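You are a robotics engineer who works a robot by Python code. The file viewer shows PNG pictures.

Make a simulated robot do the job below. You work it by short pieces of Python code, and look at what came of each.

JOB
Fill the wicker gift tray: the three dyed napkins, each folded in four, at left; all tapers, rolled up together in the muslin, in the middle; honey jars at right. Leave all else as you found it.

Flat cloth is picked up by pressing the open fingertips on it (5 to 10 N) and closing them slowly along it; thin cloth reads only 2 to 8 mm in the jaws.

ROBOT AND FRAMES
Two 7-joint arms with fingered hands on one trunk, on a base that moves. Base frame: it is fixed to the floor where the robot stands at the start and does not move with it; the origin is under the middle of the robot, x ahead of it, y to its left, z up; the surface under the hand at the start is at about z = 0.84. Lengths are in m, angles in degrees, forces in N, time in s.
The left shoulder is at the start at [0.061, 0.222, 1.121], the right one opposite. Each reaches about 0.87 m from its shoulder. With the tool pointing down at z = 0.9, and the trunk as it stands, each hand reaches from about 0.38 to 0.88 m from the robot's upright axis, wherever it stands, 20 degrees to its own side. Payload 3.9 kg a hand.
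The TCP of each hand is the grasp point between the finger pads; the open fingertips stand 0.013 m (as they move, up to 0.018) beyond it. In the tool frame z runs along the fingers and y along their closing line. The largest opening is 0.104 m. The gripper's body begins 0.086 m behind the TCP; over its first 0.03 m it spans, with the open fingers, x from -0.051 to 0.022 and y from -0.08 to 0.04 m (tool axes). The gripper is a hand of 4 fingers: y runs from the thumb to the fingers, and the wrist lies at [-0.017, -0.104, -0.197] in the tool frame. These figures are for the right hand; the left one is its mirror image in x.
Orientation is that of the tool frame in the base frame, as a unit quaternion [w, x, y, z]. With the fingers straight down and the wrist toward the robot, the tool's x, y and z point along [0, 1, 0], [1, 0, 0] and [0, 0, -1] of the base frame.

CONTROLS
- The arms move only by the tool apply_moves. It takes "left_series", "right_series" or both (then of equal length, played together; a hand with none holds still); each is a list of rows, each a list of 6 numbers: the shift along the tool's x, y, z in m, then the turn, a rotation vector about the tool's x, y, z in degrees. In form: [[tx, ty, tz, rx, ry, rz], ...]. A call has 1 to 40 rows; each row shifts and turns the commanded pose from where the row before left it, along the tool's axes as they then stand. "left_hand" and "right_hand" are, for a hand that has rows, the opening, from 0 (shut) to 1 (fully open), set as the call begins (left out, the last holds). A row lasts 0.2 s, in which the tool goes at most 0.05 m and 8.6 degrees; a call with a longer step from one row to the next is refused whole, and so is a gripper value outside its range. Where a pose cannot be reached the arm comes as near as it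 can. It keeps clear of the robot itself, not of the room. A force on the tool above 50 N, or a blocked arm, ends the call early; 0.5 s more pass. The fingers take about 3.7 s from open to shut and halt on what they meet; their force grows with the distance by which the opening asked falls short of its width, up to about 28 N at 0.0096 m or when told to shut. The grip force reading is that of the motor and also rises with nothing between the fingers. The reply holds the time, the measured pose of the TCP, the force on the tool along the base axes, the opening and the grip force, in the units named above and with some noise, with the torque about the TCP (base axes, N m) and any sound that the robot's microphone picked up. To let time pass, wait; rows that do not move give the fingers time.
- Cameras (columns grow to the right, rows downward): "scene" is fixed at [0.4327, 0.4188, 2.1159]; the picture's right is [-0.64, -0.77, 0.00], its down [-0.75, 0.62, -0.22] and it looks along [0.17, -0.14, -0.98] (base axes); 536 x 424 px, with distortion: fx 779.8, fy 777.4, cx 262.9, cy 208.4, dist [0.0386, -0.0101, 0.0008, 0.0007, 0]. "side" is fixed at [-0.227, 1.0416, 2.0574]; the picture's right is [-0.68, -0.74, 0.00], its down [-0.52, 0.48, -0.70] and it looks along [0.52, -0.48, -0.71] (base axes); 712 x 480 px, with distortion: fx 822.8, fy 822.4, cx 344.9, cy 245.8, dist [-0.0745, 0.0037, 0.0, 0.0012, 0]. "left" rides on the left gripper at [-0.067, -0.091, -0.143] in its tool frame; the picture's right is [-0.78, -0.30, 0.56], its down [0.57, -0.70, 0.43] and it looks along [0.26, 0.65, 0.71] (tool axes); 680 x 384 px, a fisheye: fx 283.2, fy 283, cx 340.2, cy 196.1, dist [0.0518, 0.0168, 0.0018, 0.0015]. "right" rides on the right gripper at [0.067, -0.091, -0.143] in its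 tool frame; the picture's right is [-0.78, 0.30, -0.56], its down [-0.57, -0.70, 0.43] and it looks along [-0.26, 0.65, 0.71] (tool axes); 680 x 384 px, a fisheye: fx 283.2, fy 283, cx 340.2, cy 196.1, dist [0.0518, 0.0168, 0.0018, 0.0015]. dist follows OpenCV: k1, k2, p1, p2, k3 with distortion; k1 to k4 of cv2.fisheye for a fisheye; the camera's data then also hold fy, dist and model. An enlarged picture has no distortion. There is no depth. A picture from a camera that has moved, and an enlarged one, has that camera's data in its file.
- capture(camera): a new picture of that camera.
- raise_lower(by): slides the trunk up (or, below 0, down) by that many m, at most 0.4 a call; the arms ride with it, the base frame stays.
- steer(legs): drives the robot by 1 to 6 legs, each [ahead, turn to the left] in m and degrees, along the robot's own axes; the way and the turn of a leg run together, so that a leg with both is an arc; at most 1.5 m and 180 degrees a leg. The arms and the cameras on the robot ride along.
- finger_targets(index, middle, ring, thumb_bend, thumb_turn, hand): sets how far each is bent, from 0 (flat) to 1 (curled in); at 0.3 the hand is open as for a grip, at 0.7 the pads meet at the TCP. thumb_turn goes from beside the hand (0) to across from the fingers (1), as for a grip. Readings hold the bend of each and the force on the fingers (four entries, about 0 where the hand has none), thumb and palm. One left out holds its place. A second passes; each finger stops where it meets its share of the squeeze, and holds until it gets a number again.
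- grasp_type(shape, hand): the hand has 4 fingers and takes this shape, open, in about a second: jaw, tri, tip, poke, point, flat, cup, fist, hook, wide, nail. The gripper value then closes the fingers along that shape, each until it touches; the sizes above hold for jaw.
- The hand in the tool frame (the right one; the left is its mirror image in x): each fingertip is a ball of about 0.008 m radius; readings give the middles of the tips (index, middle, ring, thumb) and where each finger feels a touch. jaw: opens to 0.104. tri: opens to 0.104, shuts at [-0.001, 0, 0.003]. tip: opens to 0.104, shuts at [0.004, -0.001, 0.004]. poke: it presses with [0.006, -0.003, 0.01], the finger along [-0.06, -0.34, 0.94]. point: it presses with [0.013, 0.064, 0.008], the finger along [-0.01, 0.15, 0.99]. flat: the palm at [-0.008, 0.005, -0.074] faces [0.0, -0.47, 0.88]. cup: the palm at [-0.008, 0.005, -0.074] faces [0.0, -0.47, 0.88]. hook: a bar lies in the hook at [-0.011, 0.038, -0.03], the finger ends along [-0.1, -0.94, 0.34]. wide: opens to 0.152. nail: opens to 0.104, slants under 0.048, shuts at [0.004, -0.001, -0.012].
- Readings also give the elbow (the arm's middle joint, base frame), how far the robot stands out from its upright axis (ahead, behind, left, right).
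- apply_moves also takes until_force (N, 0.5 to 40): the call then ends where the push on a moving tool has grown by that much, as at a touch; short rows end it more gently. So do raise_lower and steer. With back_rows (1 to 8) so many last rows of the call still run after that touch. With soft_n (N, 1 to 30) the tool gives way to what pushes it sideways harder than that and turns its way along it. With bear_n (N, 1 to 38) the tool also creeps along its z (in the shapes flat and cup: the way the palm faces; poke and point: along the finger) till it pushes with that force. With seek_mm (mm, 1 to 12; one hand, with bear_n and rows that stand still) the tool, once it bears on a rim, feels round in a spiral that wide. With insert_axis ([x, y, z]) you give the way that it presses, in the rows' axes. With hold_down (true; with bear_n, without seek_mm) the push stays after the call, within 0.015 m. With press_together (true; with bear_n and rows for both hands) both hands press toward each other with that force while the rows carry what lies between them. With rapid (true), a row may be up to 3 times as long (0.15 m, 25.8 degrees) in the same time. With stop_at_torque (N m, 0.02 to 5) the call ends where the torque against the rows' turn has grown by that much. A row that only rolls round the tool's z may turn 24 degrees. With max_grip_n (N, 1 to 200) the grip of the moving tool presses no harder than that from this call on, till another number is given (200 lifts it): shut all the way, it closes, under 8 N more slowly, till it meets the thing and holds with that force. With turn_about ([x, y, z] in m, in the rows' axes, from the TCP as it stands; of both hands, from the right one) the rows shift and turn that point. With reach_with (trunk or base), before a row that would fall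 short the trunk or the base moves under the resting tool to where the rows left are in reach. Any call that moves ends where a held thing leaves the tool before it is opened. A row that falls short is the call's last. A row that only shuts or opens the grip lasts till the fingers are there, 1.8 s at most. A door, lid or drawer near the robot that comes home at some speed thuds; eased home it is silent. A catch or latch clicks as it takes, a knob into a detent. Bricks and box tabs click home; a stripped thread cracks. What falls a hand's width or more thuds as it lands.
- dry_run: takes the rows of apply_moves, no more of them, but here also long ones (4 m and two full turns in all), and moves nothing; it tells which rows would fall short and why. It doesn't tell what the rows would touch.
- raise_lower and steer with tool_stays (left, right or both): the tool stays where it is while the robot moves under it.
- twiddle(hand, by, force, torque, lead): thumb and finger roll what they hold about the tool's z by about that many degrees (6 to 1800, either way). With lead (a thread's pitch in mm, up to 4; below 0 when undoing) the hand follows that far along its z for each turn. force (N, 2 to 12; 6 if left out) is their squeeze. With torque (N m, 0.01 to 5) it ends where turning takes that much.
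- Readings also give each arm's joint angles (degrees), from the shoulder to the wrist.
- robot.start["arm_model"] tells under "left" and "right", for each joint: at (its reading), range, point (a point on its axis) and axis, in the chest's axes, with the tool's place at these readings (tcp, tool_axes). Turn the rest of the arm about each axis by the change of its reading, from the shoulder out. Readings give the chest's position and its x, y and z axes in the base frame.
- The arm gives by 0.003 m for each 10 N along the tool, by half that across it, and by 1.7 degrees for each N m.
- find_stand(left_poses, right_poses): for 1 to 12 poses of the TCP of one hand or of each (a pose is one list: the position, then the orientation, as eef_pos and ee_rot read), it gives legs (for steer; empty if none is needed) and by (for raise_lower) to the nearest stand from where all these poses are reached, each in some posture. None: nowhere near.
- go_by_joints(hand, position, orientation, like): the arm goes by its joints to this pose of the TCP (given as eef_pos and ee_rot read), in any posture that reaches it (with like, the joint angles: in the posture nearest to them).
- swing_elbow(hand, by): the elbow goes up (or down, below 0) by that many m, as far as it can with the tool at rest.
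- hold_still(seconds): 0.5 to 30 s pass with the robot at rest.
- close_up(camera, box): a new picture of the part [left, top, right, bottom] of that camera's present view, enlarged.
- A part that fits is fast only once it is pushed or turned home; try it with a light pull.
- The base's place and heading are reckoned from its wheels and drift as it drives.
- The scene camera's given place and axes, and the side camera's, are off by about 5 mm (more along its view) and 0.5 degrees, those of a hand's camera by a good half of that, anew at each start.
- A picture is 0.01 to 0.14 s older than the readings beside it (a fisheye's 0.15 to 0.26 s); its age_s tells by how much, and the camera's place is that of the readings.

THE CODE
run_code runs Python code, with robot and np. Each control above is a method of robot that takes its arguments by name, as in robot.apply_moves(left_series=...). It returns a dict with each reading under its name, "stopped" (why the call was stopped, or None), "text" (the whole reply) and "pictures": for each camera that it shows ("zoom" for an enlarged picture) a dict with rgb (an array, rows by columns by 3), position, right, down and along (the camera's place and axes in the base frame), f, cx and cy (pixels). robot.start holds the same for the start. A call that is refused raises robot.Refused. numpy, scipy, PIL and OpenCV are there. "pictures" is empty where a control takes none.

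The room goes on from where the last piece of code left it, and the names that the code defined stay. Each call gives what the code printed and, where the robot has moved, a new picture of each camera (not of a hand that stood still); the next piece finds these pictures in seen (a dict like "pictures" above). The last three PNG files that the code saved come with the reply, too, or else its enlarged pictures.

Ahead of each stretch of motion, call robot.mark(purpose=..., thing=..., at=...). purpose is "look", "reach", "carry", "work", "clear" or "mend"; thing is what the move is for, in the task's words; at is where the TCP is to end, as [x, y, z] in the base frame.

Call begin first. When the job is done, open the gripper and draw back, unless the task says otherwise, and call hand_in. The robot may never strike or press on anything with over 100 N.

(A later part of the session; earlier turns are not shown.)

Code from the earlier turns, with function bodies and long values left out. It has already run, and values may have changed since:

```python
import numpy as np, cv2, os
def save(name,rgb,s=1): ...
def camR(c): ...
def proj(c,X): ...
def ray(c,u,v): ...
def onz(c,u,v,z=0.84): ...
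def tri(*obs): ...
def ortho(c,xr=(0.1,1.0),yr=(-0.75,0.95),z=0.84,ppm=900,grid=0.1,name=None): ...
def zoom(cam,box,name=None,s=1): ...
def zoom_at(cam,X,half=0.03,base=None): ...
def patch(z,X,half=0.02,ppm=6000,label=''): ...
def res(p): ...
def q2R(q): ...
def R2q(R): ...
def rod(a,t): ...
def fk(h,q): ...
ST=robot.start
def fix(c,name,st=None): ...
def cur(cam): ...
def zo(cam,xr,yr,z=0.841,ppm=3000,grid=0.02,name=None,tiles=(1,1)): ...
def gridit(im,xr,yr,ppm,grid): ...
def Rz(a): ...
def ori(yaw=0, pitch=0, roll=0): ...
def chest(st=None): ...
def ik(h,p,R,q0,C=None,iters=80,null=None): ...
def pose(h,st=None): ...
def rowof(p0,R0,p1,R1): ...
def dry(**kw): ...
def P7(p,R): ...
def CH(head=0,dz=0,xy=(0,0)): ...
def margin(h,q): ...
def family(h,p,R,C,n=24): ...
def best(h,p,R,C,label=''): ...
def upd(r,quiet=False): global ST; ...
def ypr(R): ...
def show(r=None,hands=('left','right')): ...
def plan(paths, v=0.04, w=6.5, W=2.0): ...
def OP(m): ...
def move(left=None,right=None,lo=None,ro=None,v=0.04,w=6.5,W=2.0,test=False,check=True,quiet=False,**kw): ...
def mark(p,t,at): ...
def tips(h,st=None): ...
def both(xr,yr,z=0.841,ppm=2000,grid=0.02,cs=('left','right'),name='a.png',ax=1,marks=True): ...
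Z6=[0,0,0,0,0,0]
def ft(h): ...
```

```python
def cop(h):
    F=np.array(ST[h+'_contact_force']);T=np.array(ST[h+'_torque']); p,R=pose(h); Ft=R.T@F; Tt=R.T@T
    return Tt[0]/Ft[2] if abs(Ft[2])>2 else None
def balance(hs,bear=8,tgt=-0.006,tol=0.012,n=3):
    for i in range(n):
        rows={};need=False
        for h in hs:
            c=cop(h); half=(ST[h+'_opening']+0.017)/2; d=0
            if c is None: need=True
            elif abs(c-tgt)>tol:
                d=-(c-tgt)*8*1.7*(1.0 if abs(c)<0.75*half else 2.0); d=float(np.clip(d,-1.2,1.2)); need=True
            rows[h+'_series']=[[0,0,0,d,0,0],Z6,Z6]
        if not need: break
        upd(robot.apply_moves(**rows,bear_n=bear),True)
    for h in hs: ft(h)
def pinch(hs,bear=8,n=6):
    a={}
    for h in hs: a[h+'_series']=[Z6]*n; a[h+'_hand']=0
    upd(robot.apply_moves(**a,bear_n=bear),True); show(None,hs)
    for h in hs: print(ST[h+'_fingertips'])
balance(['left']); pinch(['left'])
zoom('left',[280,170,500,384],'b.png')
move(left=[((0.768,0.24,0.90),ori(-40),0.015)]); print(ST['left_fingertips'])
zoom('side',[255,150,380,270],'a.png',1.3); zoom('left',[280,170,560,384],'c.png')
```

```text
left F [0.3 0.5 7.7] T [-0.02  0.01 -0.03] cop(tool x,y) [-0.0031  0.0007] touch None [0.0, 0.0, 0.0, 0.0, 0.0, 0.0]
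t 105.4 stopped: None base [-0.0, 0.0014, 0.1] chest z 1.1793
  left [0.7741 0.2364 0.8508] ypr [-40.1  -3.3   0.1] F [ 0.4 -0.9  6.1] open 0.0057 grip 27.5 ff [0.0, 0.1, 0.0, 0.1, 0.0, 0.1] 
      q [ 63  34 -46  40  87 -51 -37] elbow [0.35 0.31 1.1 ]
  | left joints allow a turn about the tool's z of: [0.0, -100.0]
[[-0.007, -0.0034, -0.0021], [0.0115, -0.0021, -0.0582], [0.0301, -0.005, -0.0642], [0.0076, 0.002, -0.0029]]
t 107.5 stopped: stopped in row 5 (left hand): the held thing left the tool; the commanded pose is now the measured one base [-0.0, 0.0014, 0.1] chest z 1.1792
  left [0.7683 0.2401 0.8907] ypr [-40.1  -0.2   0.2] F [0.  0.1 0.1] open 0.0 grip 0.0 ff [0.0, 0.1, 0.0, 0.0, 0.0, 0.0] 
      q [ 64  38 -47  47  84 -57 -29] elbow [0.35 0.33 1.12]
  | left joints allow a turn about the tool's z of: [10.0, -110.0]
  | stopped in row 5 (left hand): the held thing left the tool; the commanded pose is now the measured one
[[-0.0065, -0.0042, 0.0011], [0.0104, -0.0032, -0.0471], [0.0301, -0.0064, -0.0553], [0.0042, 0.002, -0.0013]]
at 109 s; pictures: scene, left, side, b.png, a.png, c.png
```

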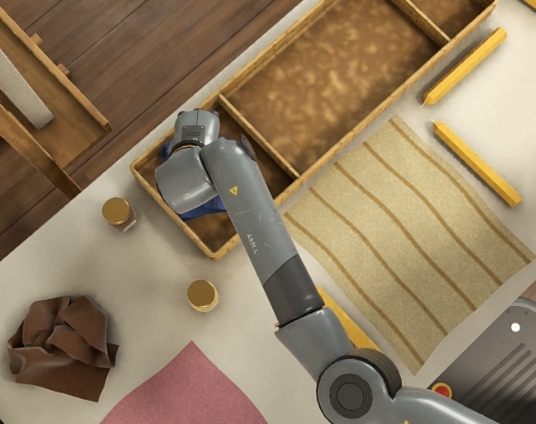

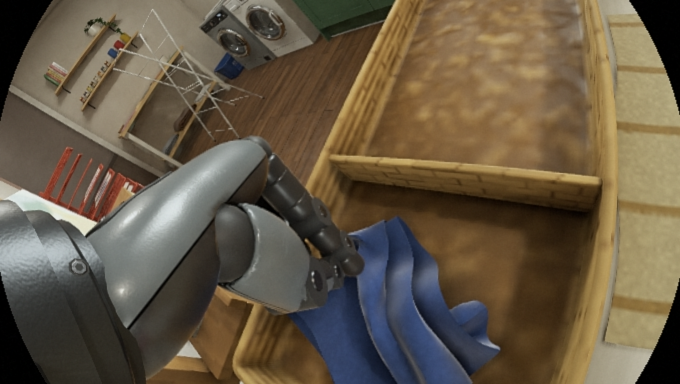

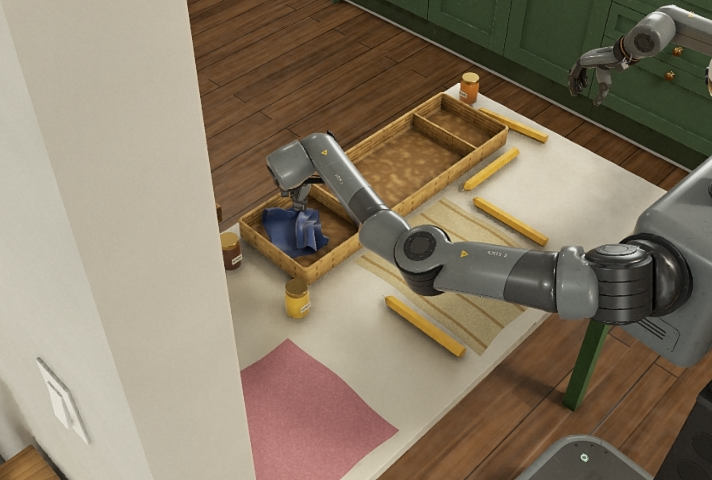

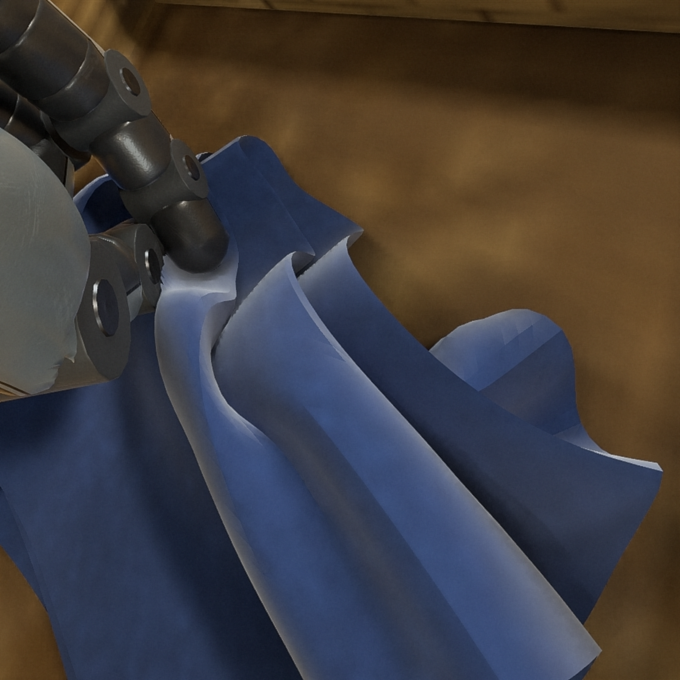

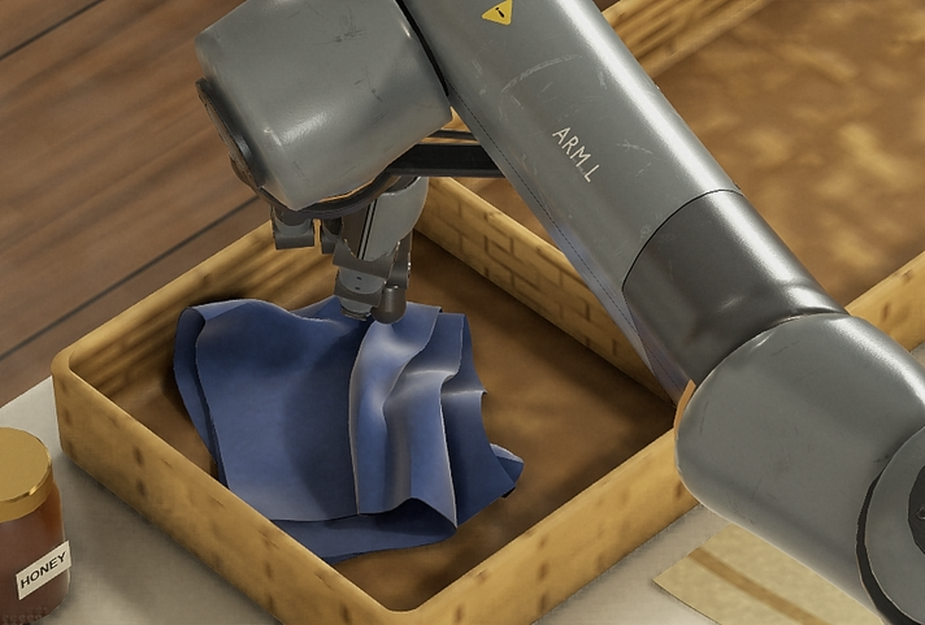

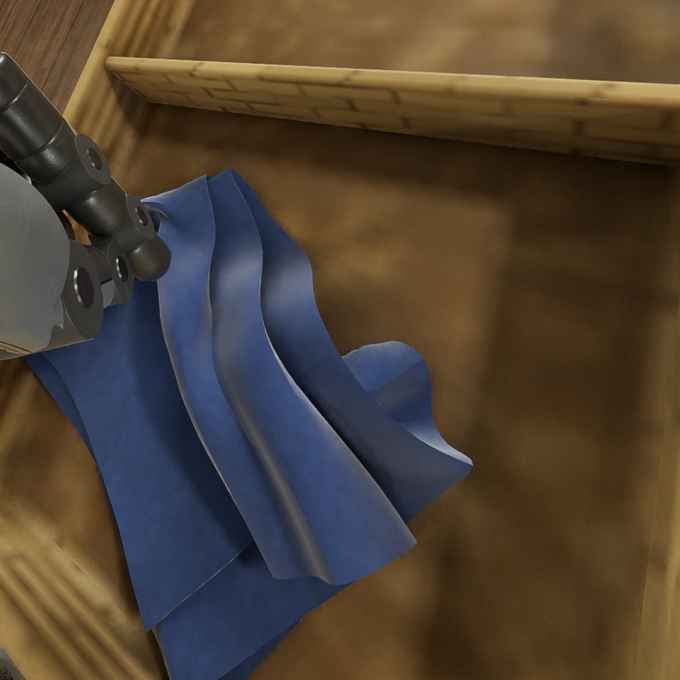

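```python
mark('mend','blue napkin',(0.66,0.33,1.0))
upd(robot.apply_moves(left_series=[Z6]*4,left_hand=OP(0.025)),True)
move(left=[((0.76,0.245,0.94),ori(-35),0.025),((0.62,0.36,1.0),ori(0))])
upd(robot.grasp_type(shape='tri',hand='left'),True); print(ST['left_fingertips'],ST['left_bend'])
zo('scene',(0.61,0.85),(0.14,0.38),z=0.855,ppm=3500,name='c.png'); zoom('left',[330,100,560,300],'b.png',1.3)
```

```text
t 113.1 stopped: None base [-0.0, 0.0014, 0.1] chest z 1.1801
  left [0.6198 0.3591 1.0002] ypr [-0.2  0.2 -0. ] F [0.2 0.2 0. ] open 0.0243 grip 0.0 ff [0.0, 0.0, 0.0, 0.1, 0.0, 0.1] 
      q [ 38  83 -37 109  66 -60  40] elbow [0.18 0.49 1.17]
  | left joints allow a turn about the tool's z of: [120.0, -160.0]
[[-0.0126, 0.0568, 0.0033], [0.011, 0.0543, 0.0036], [0.0291, -0.0068, -0.054], [-0.0004, -0.0601, 0.0009]] [0.32, 0.34, 0.95, 0.1, 0.98]
at 116 s; pictures: scene, left, side, c.png, b.png
```

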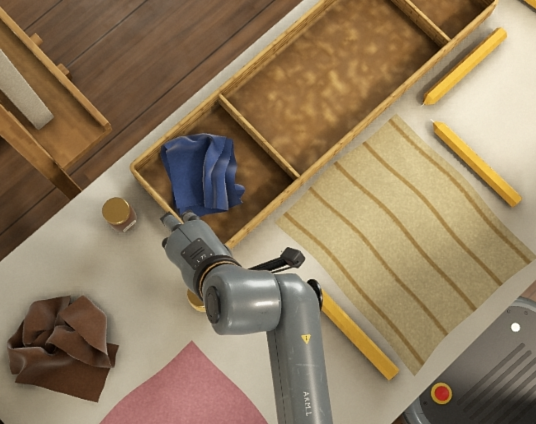

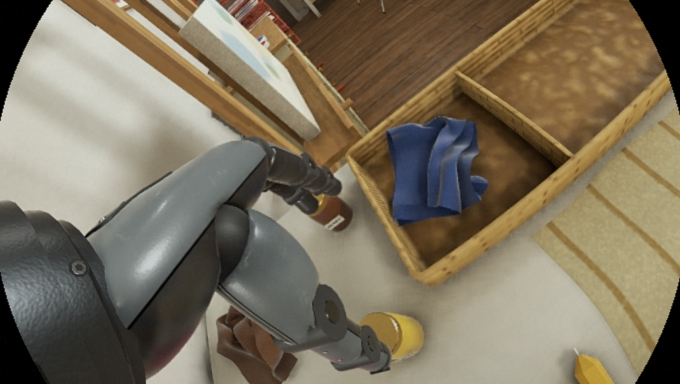

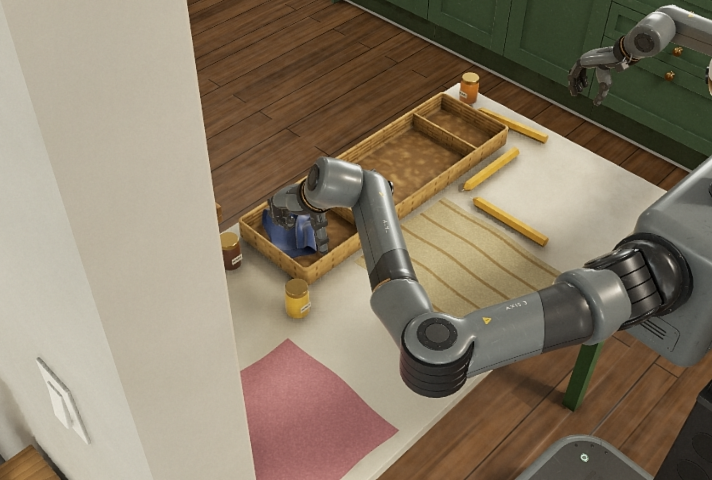

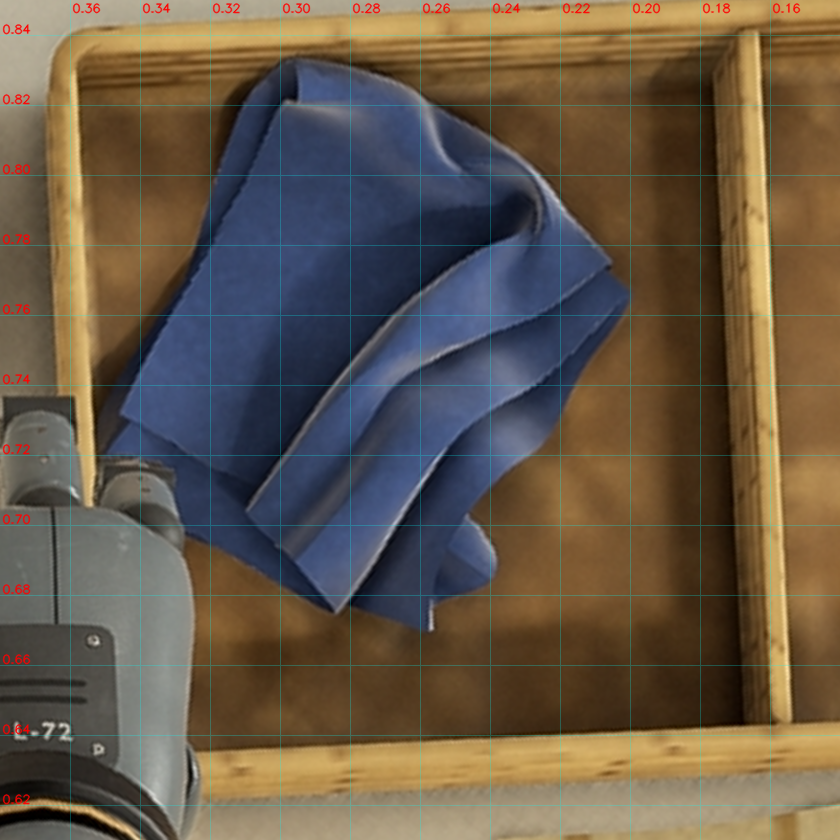

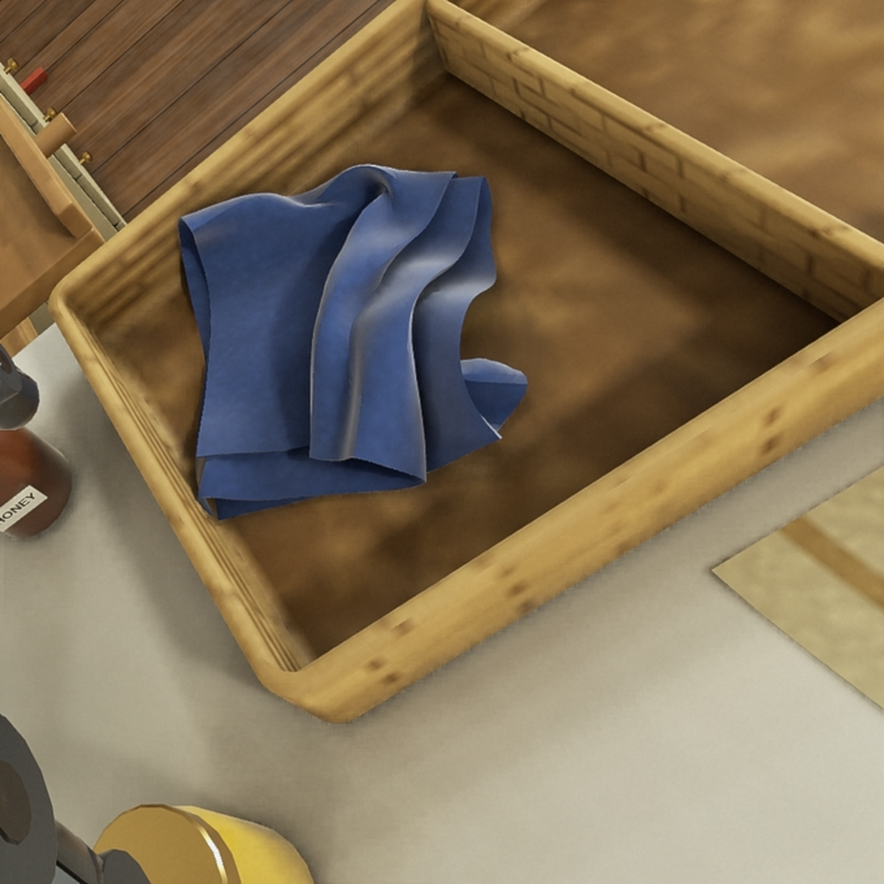

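```python
zl=fix(zoom('left',[380,140,500,240],'a.png',1.5),'left')
zs=fix(zoom('scene',[160,150,255,230],'b.png',2),'scene')
zd=fix(zoom('side',[255,195,340,270],'c.png',1.5),'side')
```

```text
at 120 s; pictures: a.png, b.png, c.png
```

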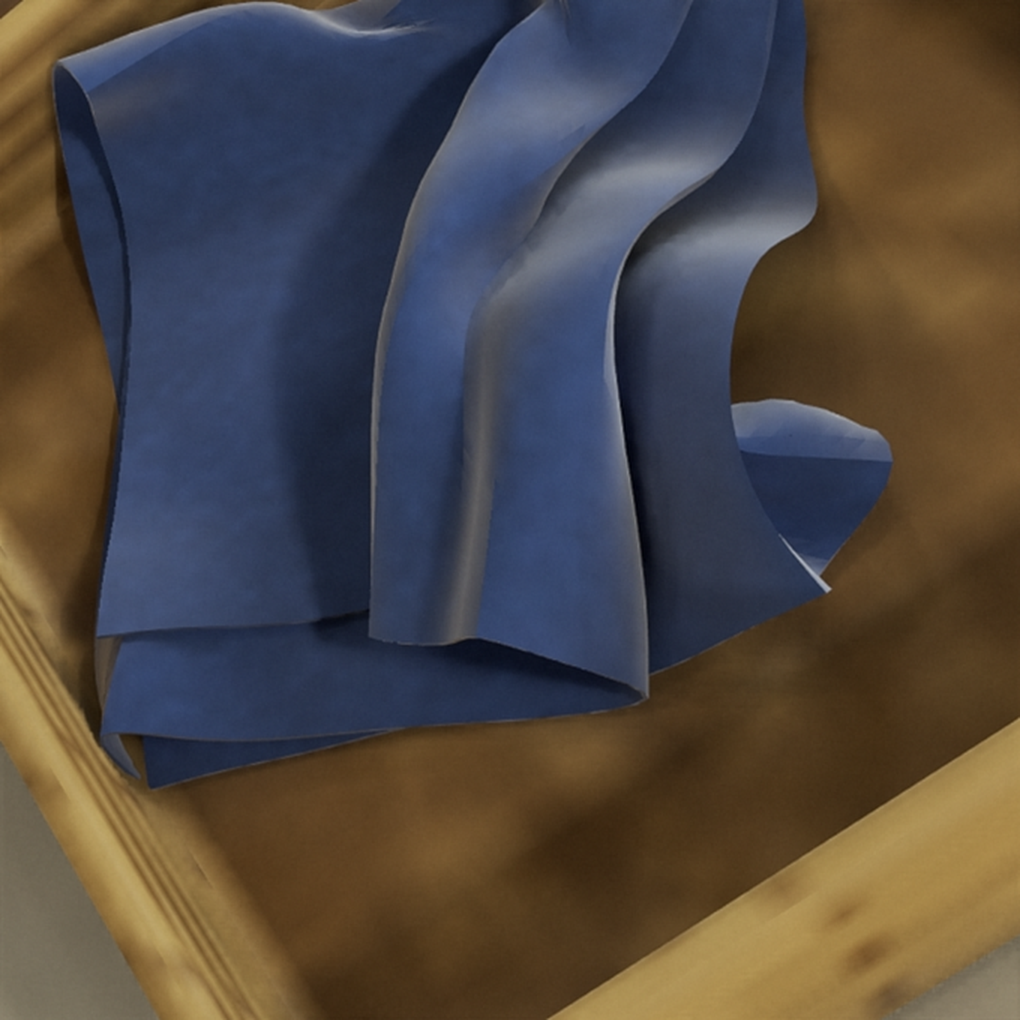

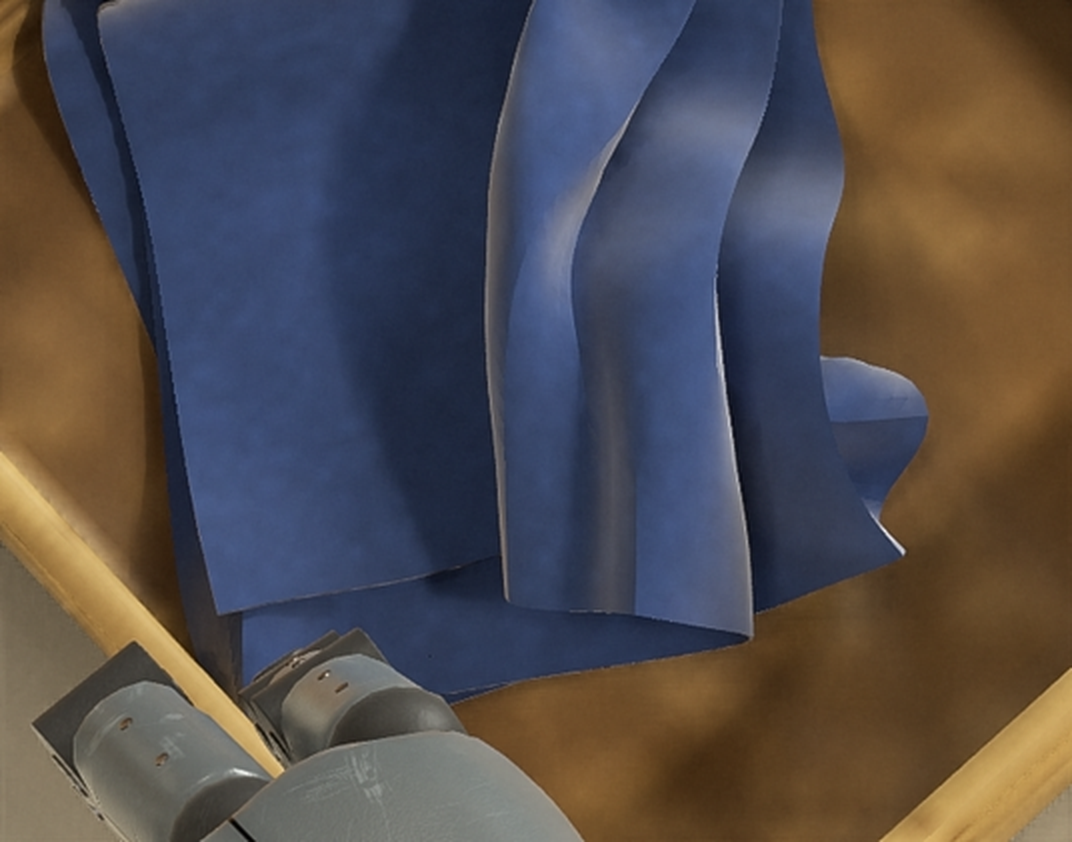

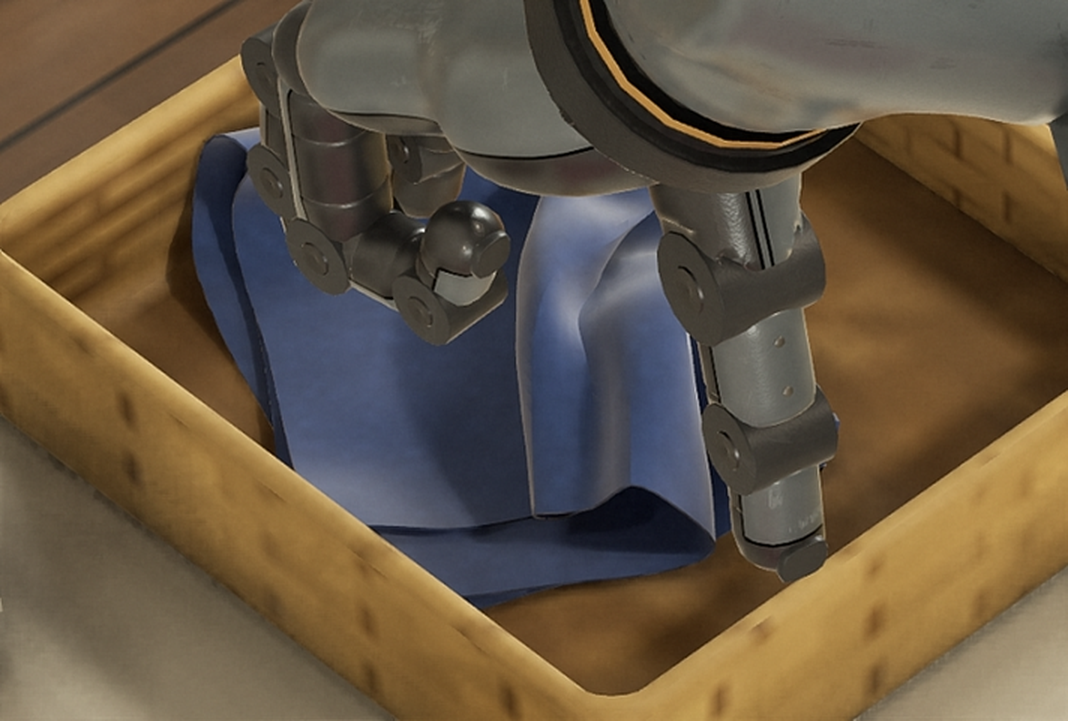

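```python
for nm,a,b,c in [('L1 end',(370,637),(507,600),(533,516)),('arch',(468,638),(632,613),(633,488)),('L2 end',(648,697),(752,637),(714,545)),('topcorner',(97,636),(218,614),None),('L3',(829,591),(905,553),None)]:
    A=(zl,a[0]/1.5,a[1]/1.5);B=(zs,b[0]/2,b[1]/2)
    print(nm,'L+S',*tri(A,B),end=' ')
    if c: C=(zd,c[0]/1.5,c[1]/1.5); print('S+D',*tri(B,C),'L+D',*tri(A,C),end='')
    print()
```

```text
L1 end L+S [0.708  0.3064 0.8394] [0.0021, 0.0021] S+D [0.7024 0.3103 0.8606] [0.0002, 0.0002] L+D [0.7056 0.305  0.8515] [0.0032, 0.0032]
arch L+S [0.6902 0.2941 0.8546] [0.0019, 0.0019] S+D [0.6852 0.2974 0.8733] [0.0006, 0.0006] L+D [0.6866 0.2932 0.8672] [0.0024, 0.0024]
L2 end L+S [0.6804 0.2787 0.8273] [0.0024, 0.0024] S+D [0.6741 0.2841 0.8553] [0.0002, 0.0002] L+D [0.6752 0.279  0.8482] [0.0038, 0.0038]
topcorner L+S [0.7353 0.3434 0.8424] [0.0021, 0.0021] 
L3 L+S [0.6709 0.2528 0.8469] [0.0029, 0.0029]
at 120 s; pictures: none, as the robot has not moved
```

```python
mark('mend','blue napkin',(0.70,0.287,0.866))
Lp=[((0.66,0.32,0.97),ori(30)),((0.698,0.288,0.93),ori(60)),((0.698,0.288,0.90),ori(60),0.02)]
if move(left=Lp+[((0.698,0.288,0.866),ori(60))],test=True):
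    move(left=Lp,lo=0.04); print(ST['left_fingertips'])
    both((0.62,0.84),(0.16,0.38),z=0.865,ppm=3300,cs=('left','side'))
```

```text
14 rows; every row is in reach
t 124.2 stopped: None base [-0.0, 0.0014, 0.1] chest z 1.1793
  left [0.6978 0.2884 0.8998] ypr [60.3  0.1  0.2] F [0.  0.3 0.1] open 0.0405 grip 0.1 ff [0.0, 0.0, 0.1, 0.0, 0.0, 0.0] 
      q [ 56  44 -56  77  33 -94  99] elbow [0.32 0.36 1.09]
  | left joints allow a turn about the tool's z of: [140.0, -50.0]
[[-0.0094, 0.0285, 0.0041], [0.0108, 0.0281, 0.0036], [0.0291, -0.0068, -0.054], [-0.0002, -0.029, 0.0034]]
at 124 s; pictures: scene, left, side, a.png
```

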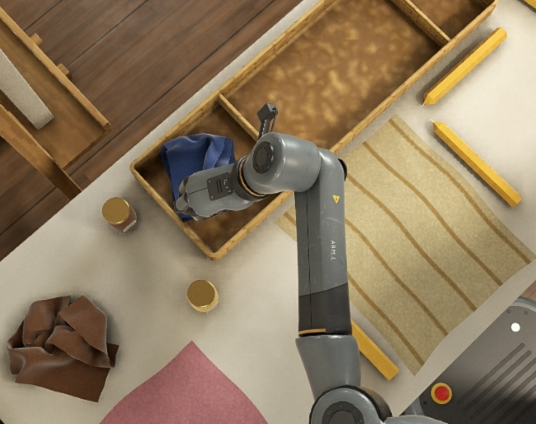

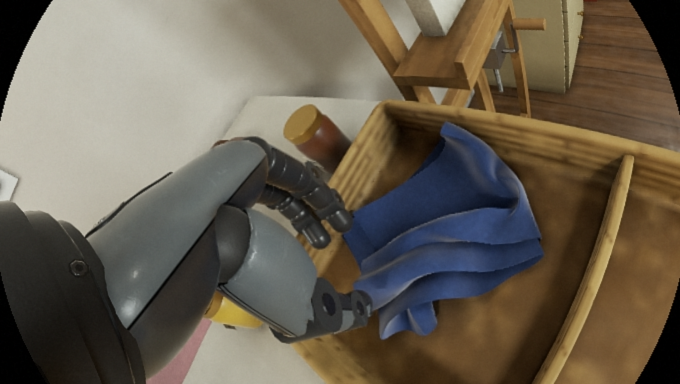

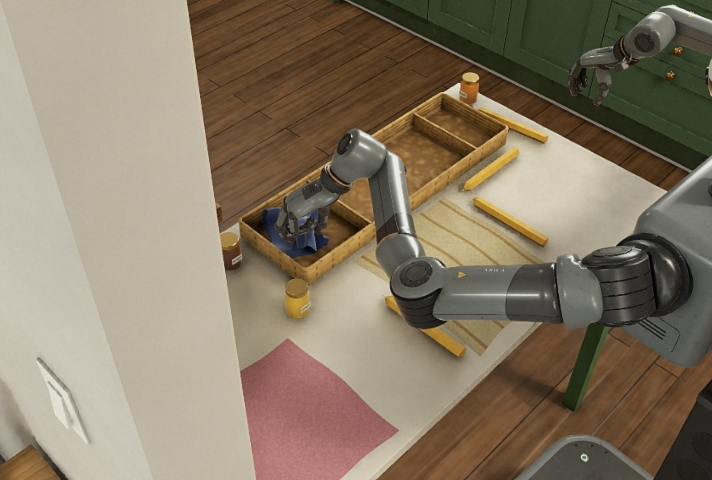

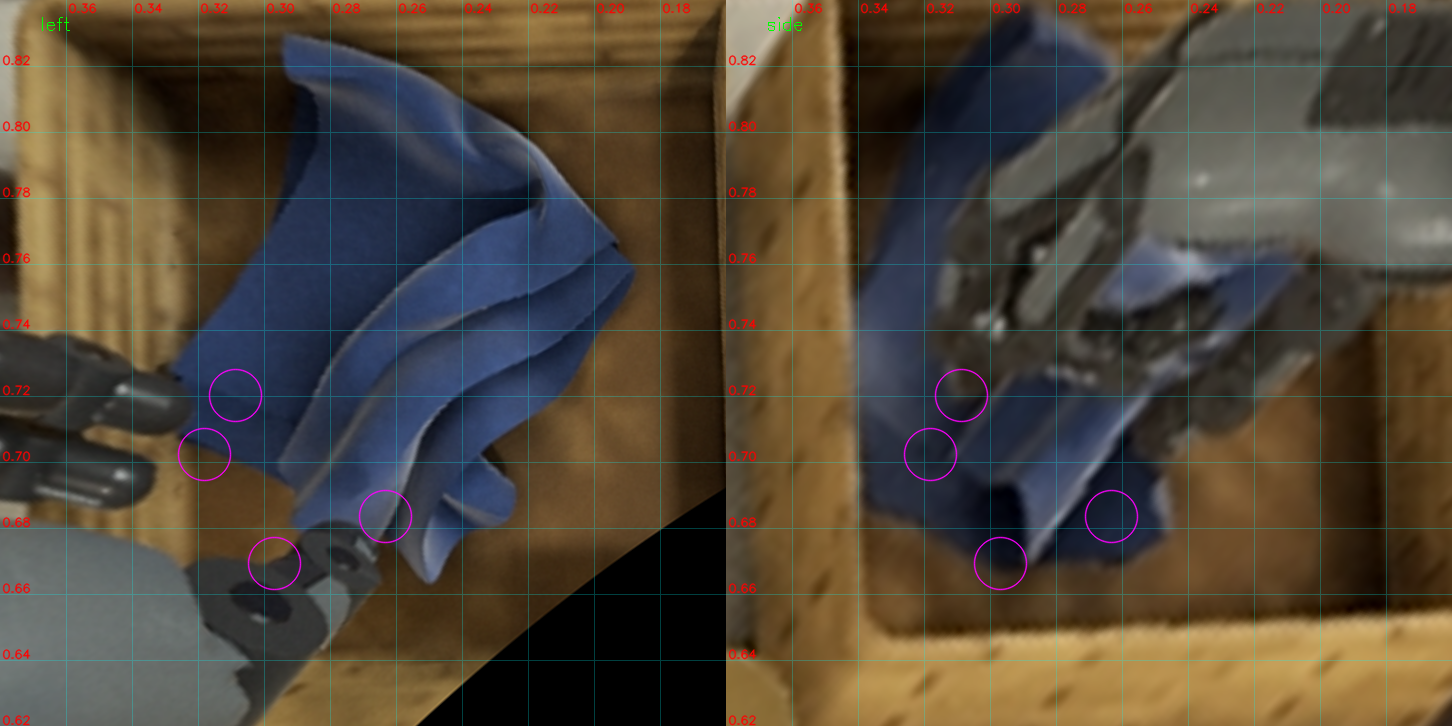

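```python
move(left=[((0.703,0.285,0.867),ori(60))],v=0.015,quiet=True)
upd(robot.apply_moves(left_series=[Z6]*7,left_hand=0)); print(ST['left_fingertips'])
zoom('left',[280,170,560,384],'b.png')
move(left=[((0.71,0.275,0.93),ori(60),0.02)]); print(ST['left_fingertips'])
zoom('side',[245,150,380,280],'a.png',1.3); zoom('left',[280,170,560,384],'c.png')
```

```text
t 129.3 stopped: None base [-0.0, 0.0014, 0.1] chest z 1.1793
  left [0.7037 0.2854 0.8676] ypr [59.8 -0.2 -0.4] F [-0.2  0.1  0.9] open 0.0 grip 28.3 ff [0.1, 0.0, 0.0, 0.1, 0.0, 0.0] 
      q [ 54  41 -57  73  31 -90 100] elbow [0.32 0.35 1.08]
  right [ 0.5497 -0.4248  0.9805] ypr [-0.2  0.1 -0.2] F [-0.4  0.3 -0.1] open 0.0387 grip 0.0 ff [0.0, 0.0, 0.1, 0.1, 0.0, 0.0] 
      q [   6   92   -7   95  -94   53 -172] elbow [ 0.11 -0.51  1.19]
  | left joints allow a turn about the tool's z of: [130.0, -40.0]
[[-0.0069, 0.0049, 0.0051], [0.0113, -0.0006, 0.003], [0.0302, -0.0051, -0.0643], [-0.0018, -0.0078, 0.0028]]
t 130.9 stopped: None base [-0.0, 0.0014, 0.1] chest z 1.1798
  left [0.7103 0.2743 0.9294] ypr [59.7  0.1  0.2] F [-0.2  0.1  0.2] open 0.0 grip 27.3 ff [0.0, 0.1, 0.1, 0.0, 0.0, 0.0] 
      q [ 60  42 -55  75  34 -96  98] elbow [0.33 0.35 1.1 ]
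  | left joints allow a turn about the tool's z of: [130.0, -40.0]
[[-0.0069, 0.0049, 0.0051], [0.0113, -0.0006, 0.003], [0.0302, -0.0051, -0.0643], [-0.0018, -0.0078, 0.0028]]
at 131 s; pictures: scene, left, side, b.png, a.png, c.png
```

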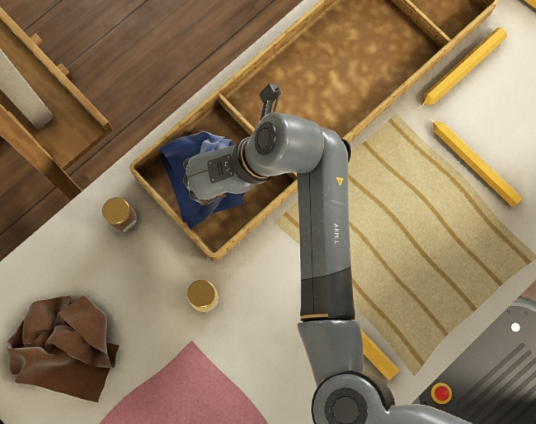

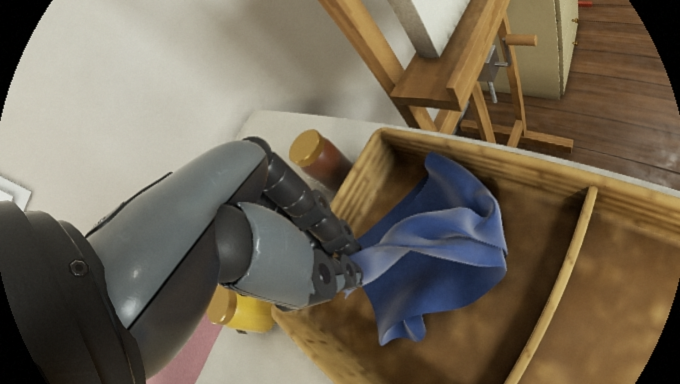

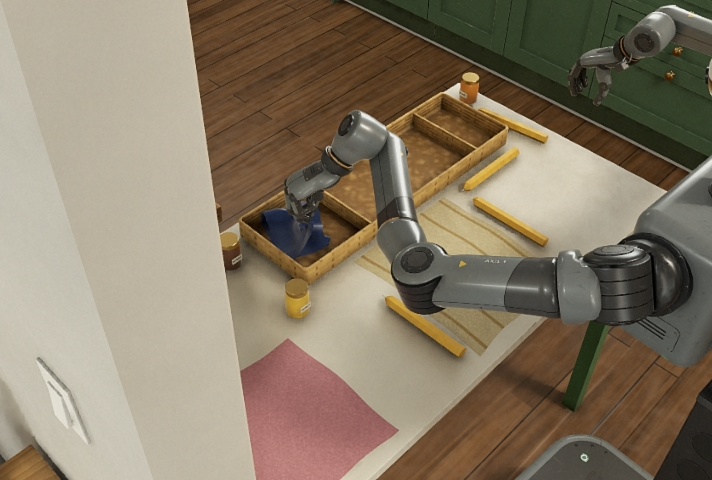

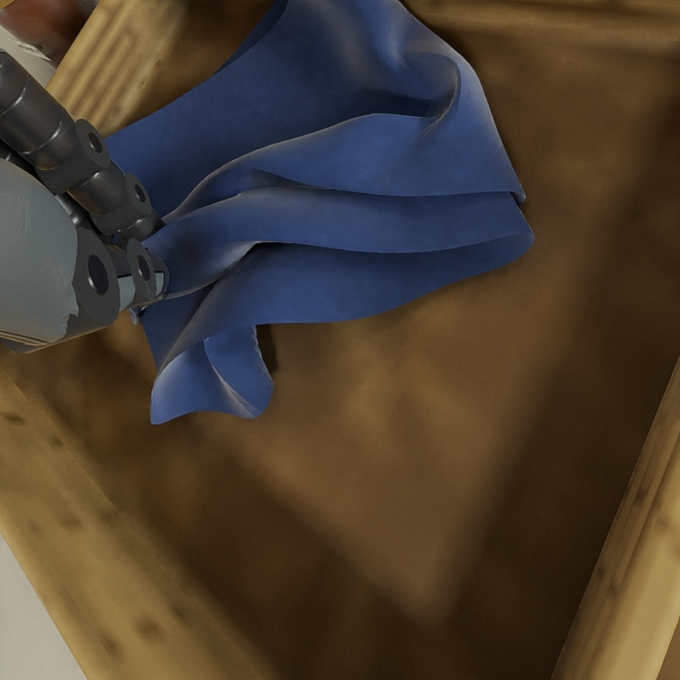

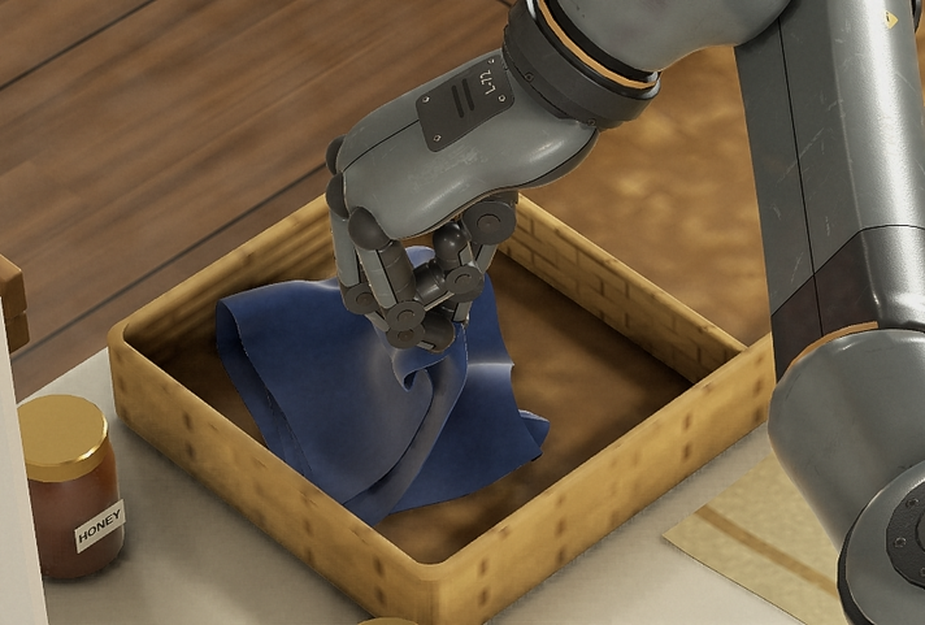

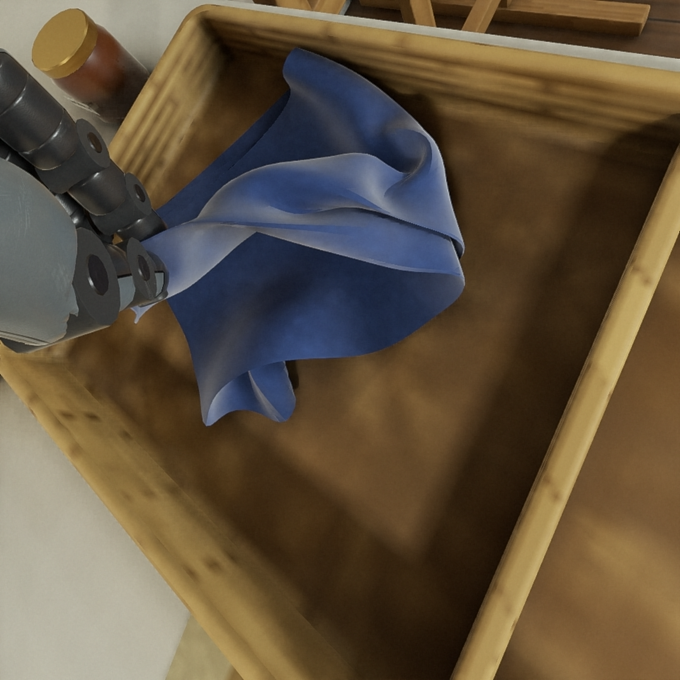

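```python
Lp=[((0.71,0.26,1.05),ori(40,0,-5),0.03),((0.69,0.23,1.18),ori(15,0,-25),0.03),((0.58,0.06,1.22),ori(0,0,-40),0.03)]
move(left=Lp)
zoom('side',[340,20,560,260],'a.png',1.5); zoom('left',[240,150,520,384],'c.png')
```

```text
t 134.8 stopped: None base [-0.0, 0.0014, 0.1] chest z 1.1793
  left [0.5795 0.0604 1.2201] ypr [  0.    0.1 -39.9] F [ 0.8  2.9 -0.9] open 0.0 grip 28.2 ff [0.0, 0.0, 0.0, 0.0, 0.0, 0.0] 
      q [ 57  54 -21 118  71 -79  78] elbow [0.3  0.41 1.14]
  | left joints allow a turn about the tool's z of: [160.0, -140.0]
at 136 s; pictures: scene, left, side, a.png, c.png
```

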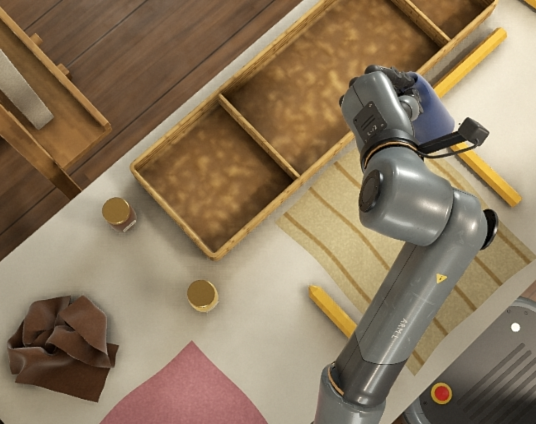

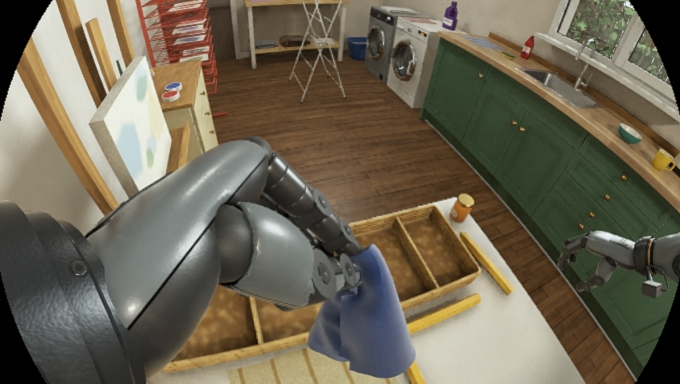

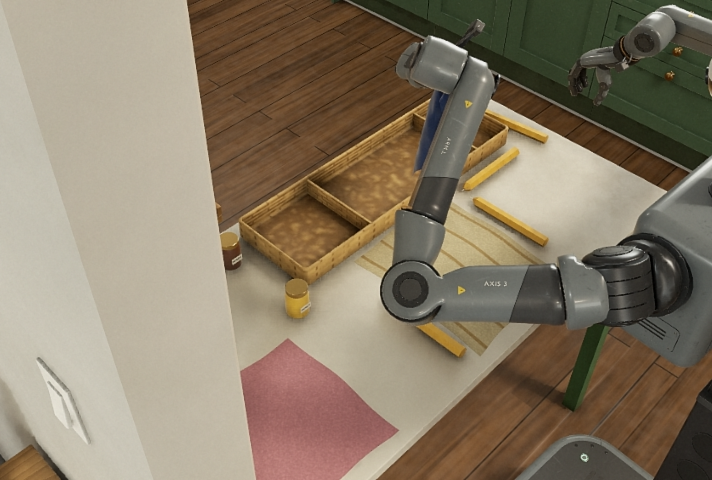

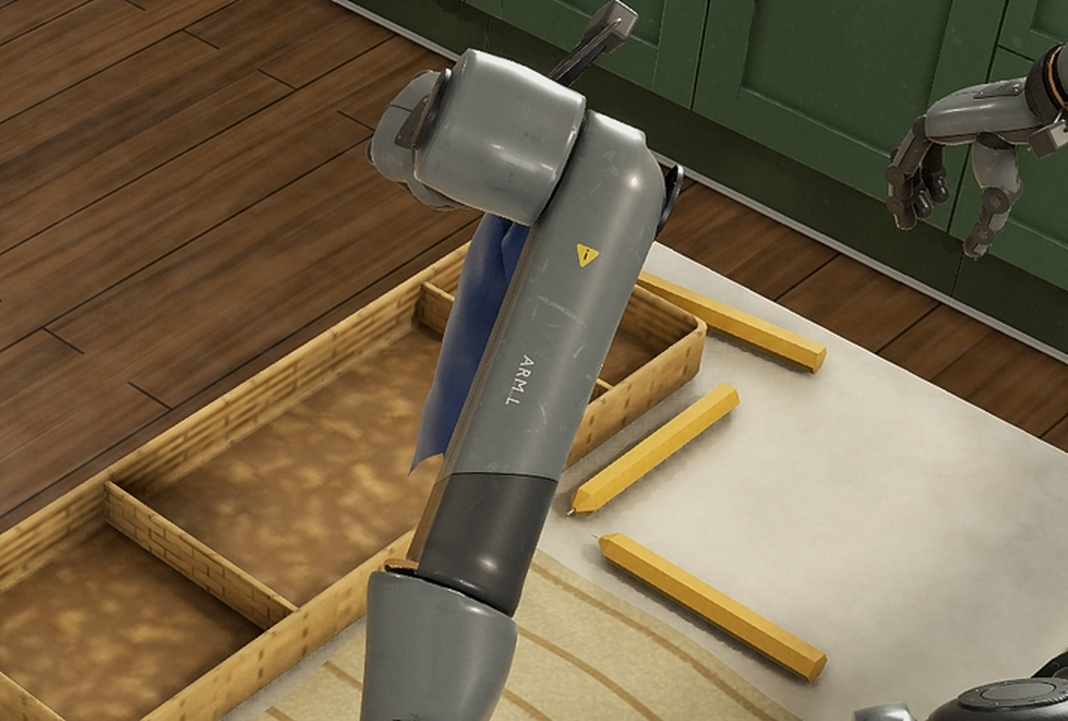

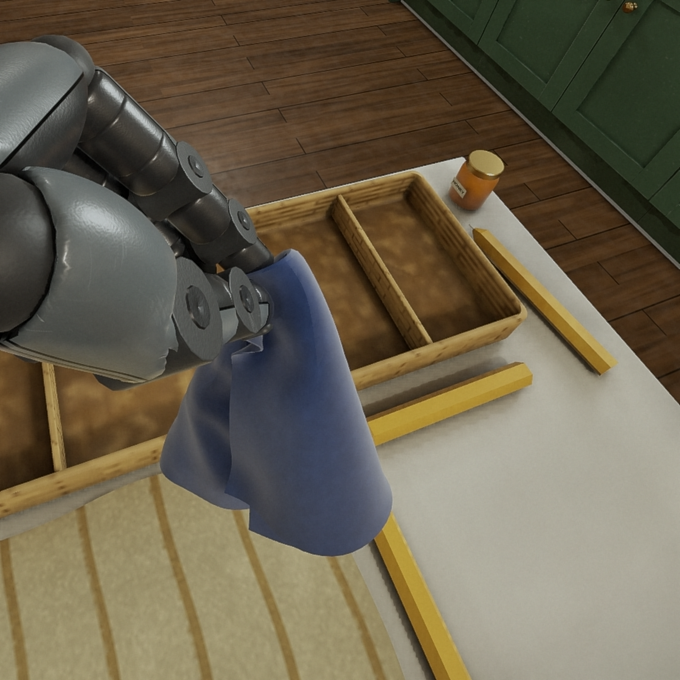

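```python
C=chest()
for p,o in [((0.53,-0.10,1.08),ori(0,0,55)),((0.54,0.03,1.08),ori(0,0,55)),((0.54,0.03,1.08),ori(30,0,55)),((0.54,0.03,1.08),ori(0,-50,0)),((0.55,-0.02,1.27),ori(0,0,45))]:
    f=family('right',p,o,C)
    for m,q,pts in f[:3]: print(p,ypr(o),'m%.0f'%m,np.round(q).astype(int),np.round(pts[3],2))
    move(right=[(p,o)],test=True)
zoom('right',[0,0,120,200],'b.png')
```

```text
(0.53, -0.1, 1.08) [ 0.  0. 55.] m30 [  18   56   -6  114  -97   54 -132] [ 0.18 -0.45  1.04]
(0.53, -0.1, 1.08) [ 0.  0. 55.] m30 [  18   53   -4  114  -99   56 -133] [ 0.18 -0.45  1.02]
(0.53, -0.1, 1.08) [ 0.  0. 55.] m30 [  18   54   -5  114  -98   56 -132] [ 0.18 -0.45  1.03]
11 rows; every row is in reach
(0.54, 0.03, 1.08) [ 0.  0. 55.] m31 [  37   46  -24  113 -118   54 -110] [ 0.26 -0.4   1.04]
(0.54, 0.03, 1.08) [ 0.  0. 55.] m31 [  42   52  -30  113 -115   49 -106] [ 0.27 -0.42  1.07]
(0.54, 0.03, 1.08) [ 0.  0. 55.] m31 [  39   49  -27  113 -117   52 -109] [ 0.26 -0.41  1.05]
14 rows; every row is in reach
(0.54, 0.03, 1.08) [30.  0. 55.] m14 [  40   30  -17   89  -93   71 -158] [ 0.29 -0.33  1.01]
(0.54, 0.03, 1.08) [30.  0. 55.] m14 [  39   28  -16   89  -94   72 -158] [ 0.29 -0.33  1.  ]
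(0.54, 0.03, 1.08) [30.  0. 55.] m14 [  43   38  -26   89  -83   63 -158] [ 0.29 -0.36  1.04]
14 rows; every row is in reach
(0.54, 0.03, 1.08) [  0. -50.   0.] m24 [ 138   26 -117  120 -140   86  -40] [ 0.29 -0.17  1.42]
(0.54, 0.03, 1.08) [  0. -50.   0.] m18 [ 152   13 -127  118 -130   74  -27] [ 0.23 -0.1   1.44]
(0.54, 0.03, 1.08) [  0. -50.   0.] m5 [ 110   41  -96  125 -159   98  -64] [ 0.35 -0.27  1.32]
14 rows; every row is in reach
(0.55, -0.02, 1.27) [ 0.  0. 45.] m44 [  73   64  -32  100  -91   68 -112] [ 0.3  -0.42  1.22]
(0.55, -0.02, 1.27) [ 0.  0. 45.] m44 [  74   65  -33  100  -90   67 -112] [ 0.3  -0.42  1.22]
(0.55, -0.02, 1.27) [ 0.  0. 45.] m44 [  78   69  -40  100  -86   63 -112] [ 0.29 -0.43  1.24]
15 rows; every row is in reach
at 138 s; pictures: scene, side, b.png
```

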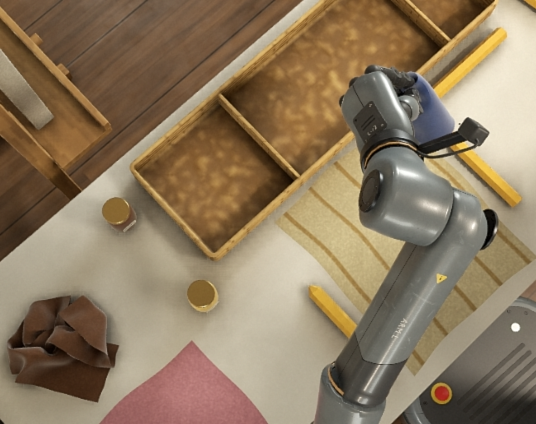

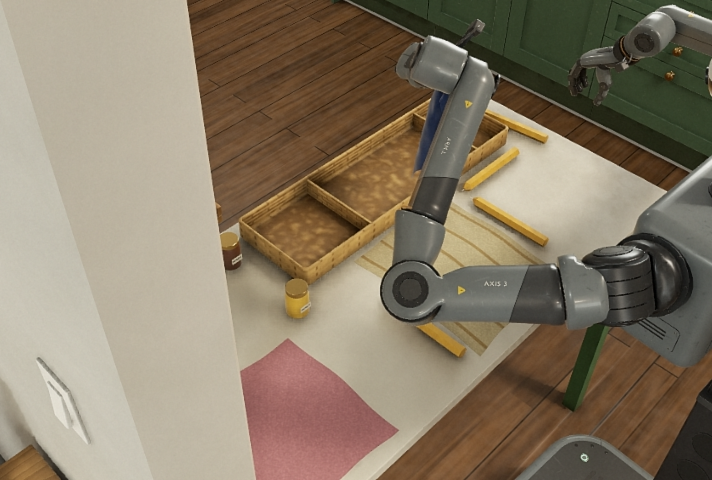

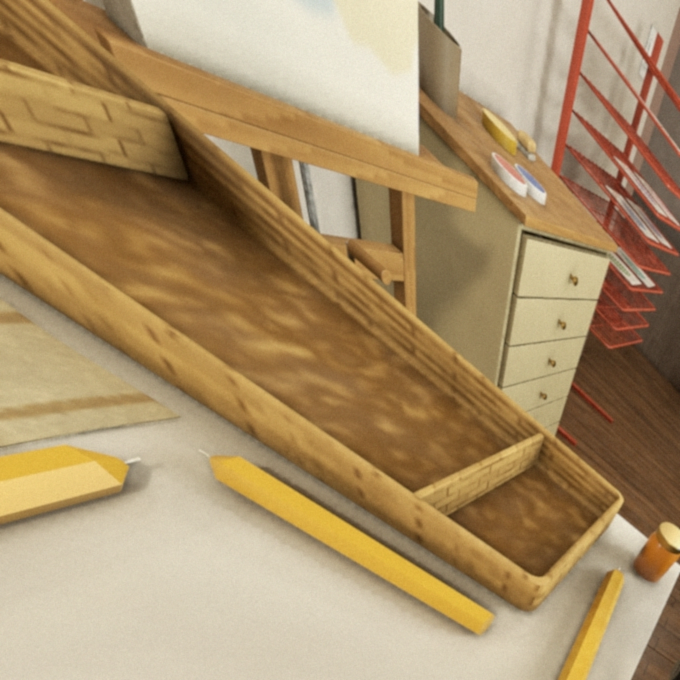

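```python
mark('mend','blue napkin',(0.54,0.05,1.08))
upd(robot.grasp_type(shape='tri',hand='right'),True)
move(right=[((0.51,-0.07,1.08),ori(0,0,55))],ro=0.04)
zr=fix(zoom('right',[130,40,400,384],'a.png',1.4),'right')
```

```text
t 142.0 stopped: None base [-0.0, 0.0014, 0.1] chest z 1.1793
  right [ 0.5099 -0.0699  1.0807] ypr [ 0.2  0.3 54.9] F [-0.4  0.5 -1.1] open 0.0393 grip 0.1 ff [0.1, 0.0, 0.0, 0.1, 0.1, 0.0] 
      q [  24   70  -18  119  -94   41 -122] elbow [ 0.18 -0.48  1.1 ]
  | right joints allow a turn about the tool's z of: [340.0, -20.0]
at 142 s; pictures: scene, right, side, a.png
```

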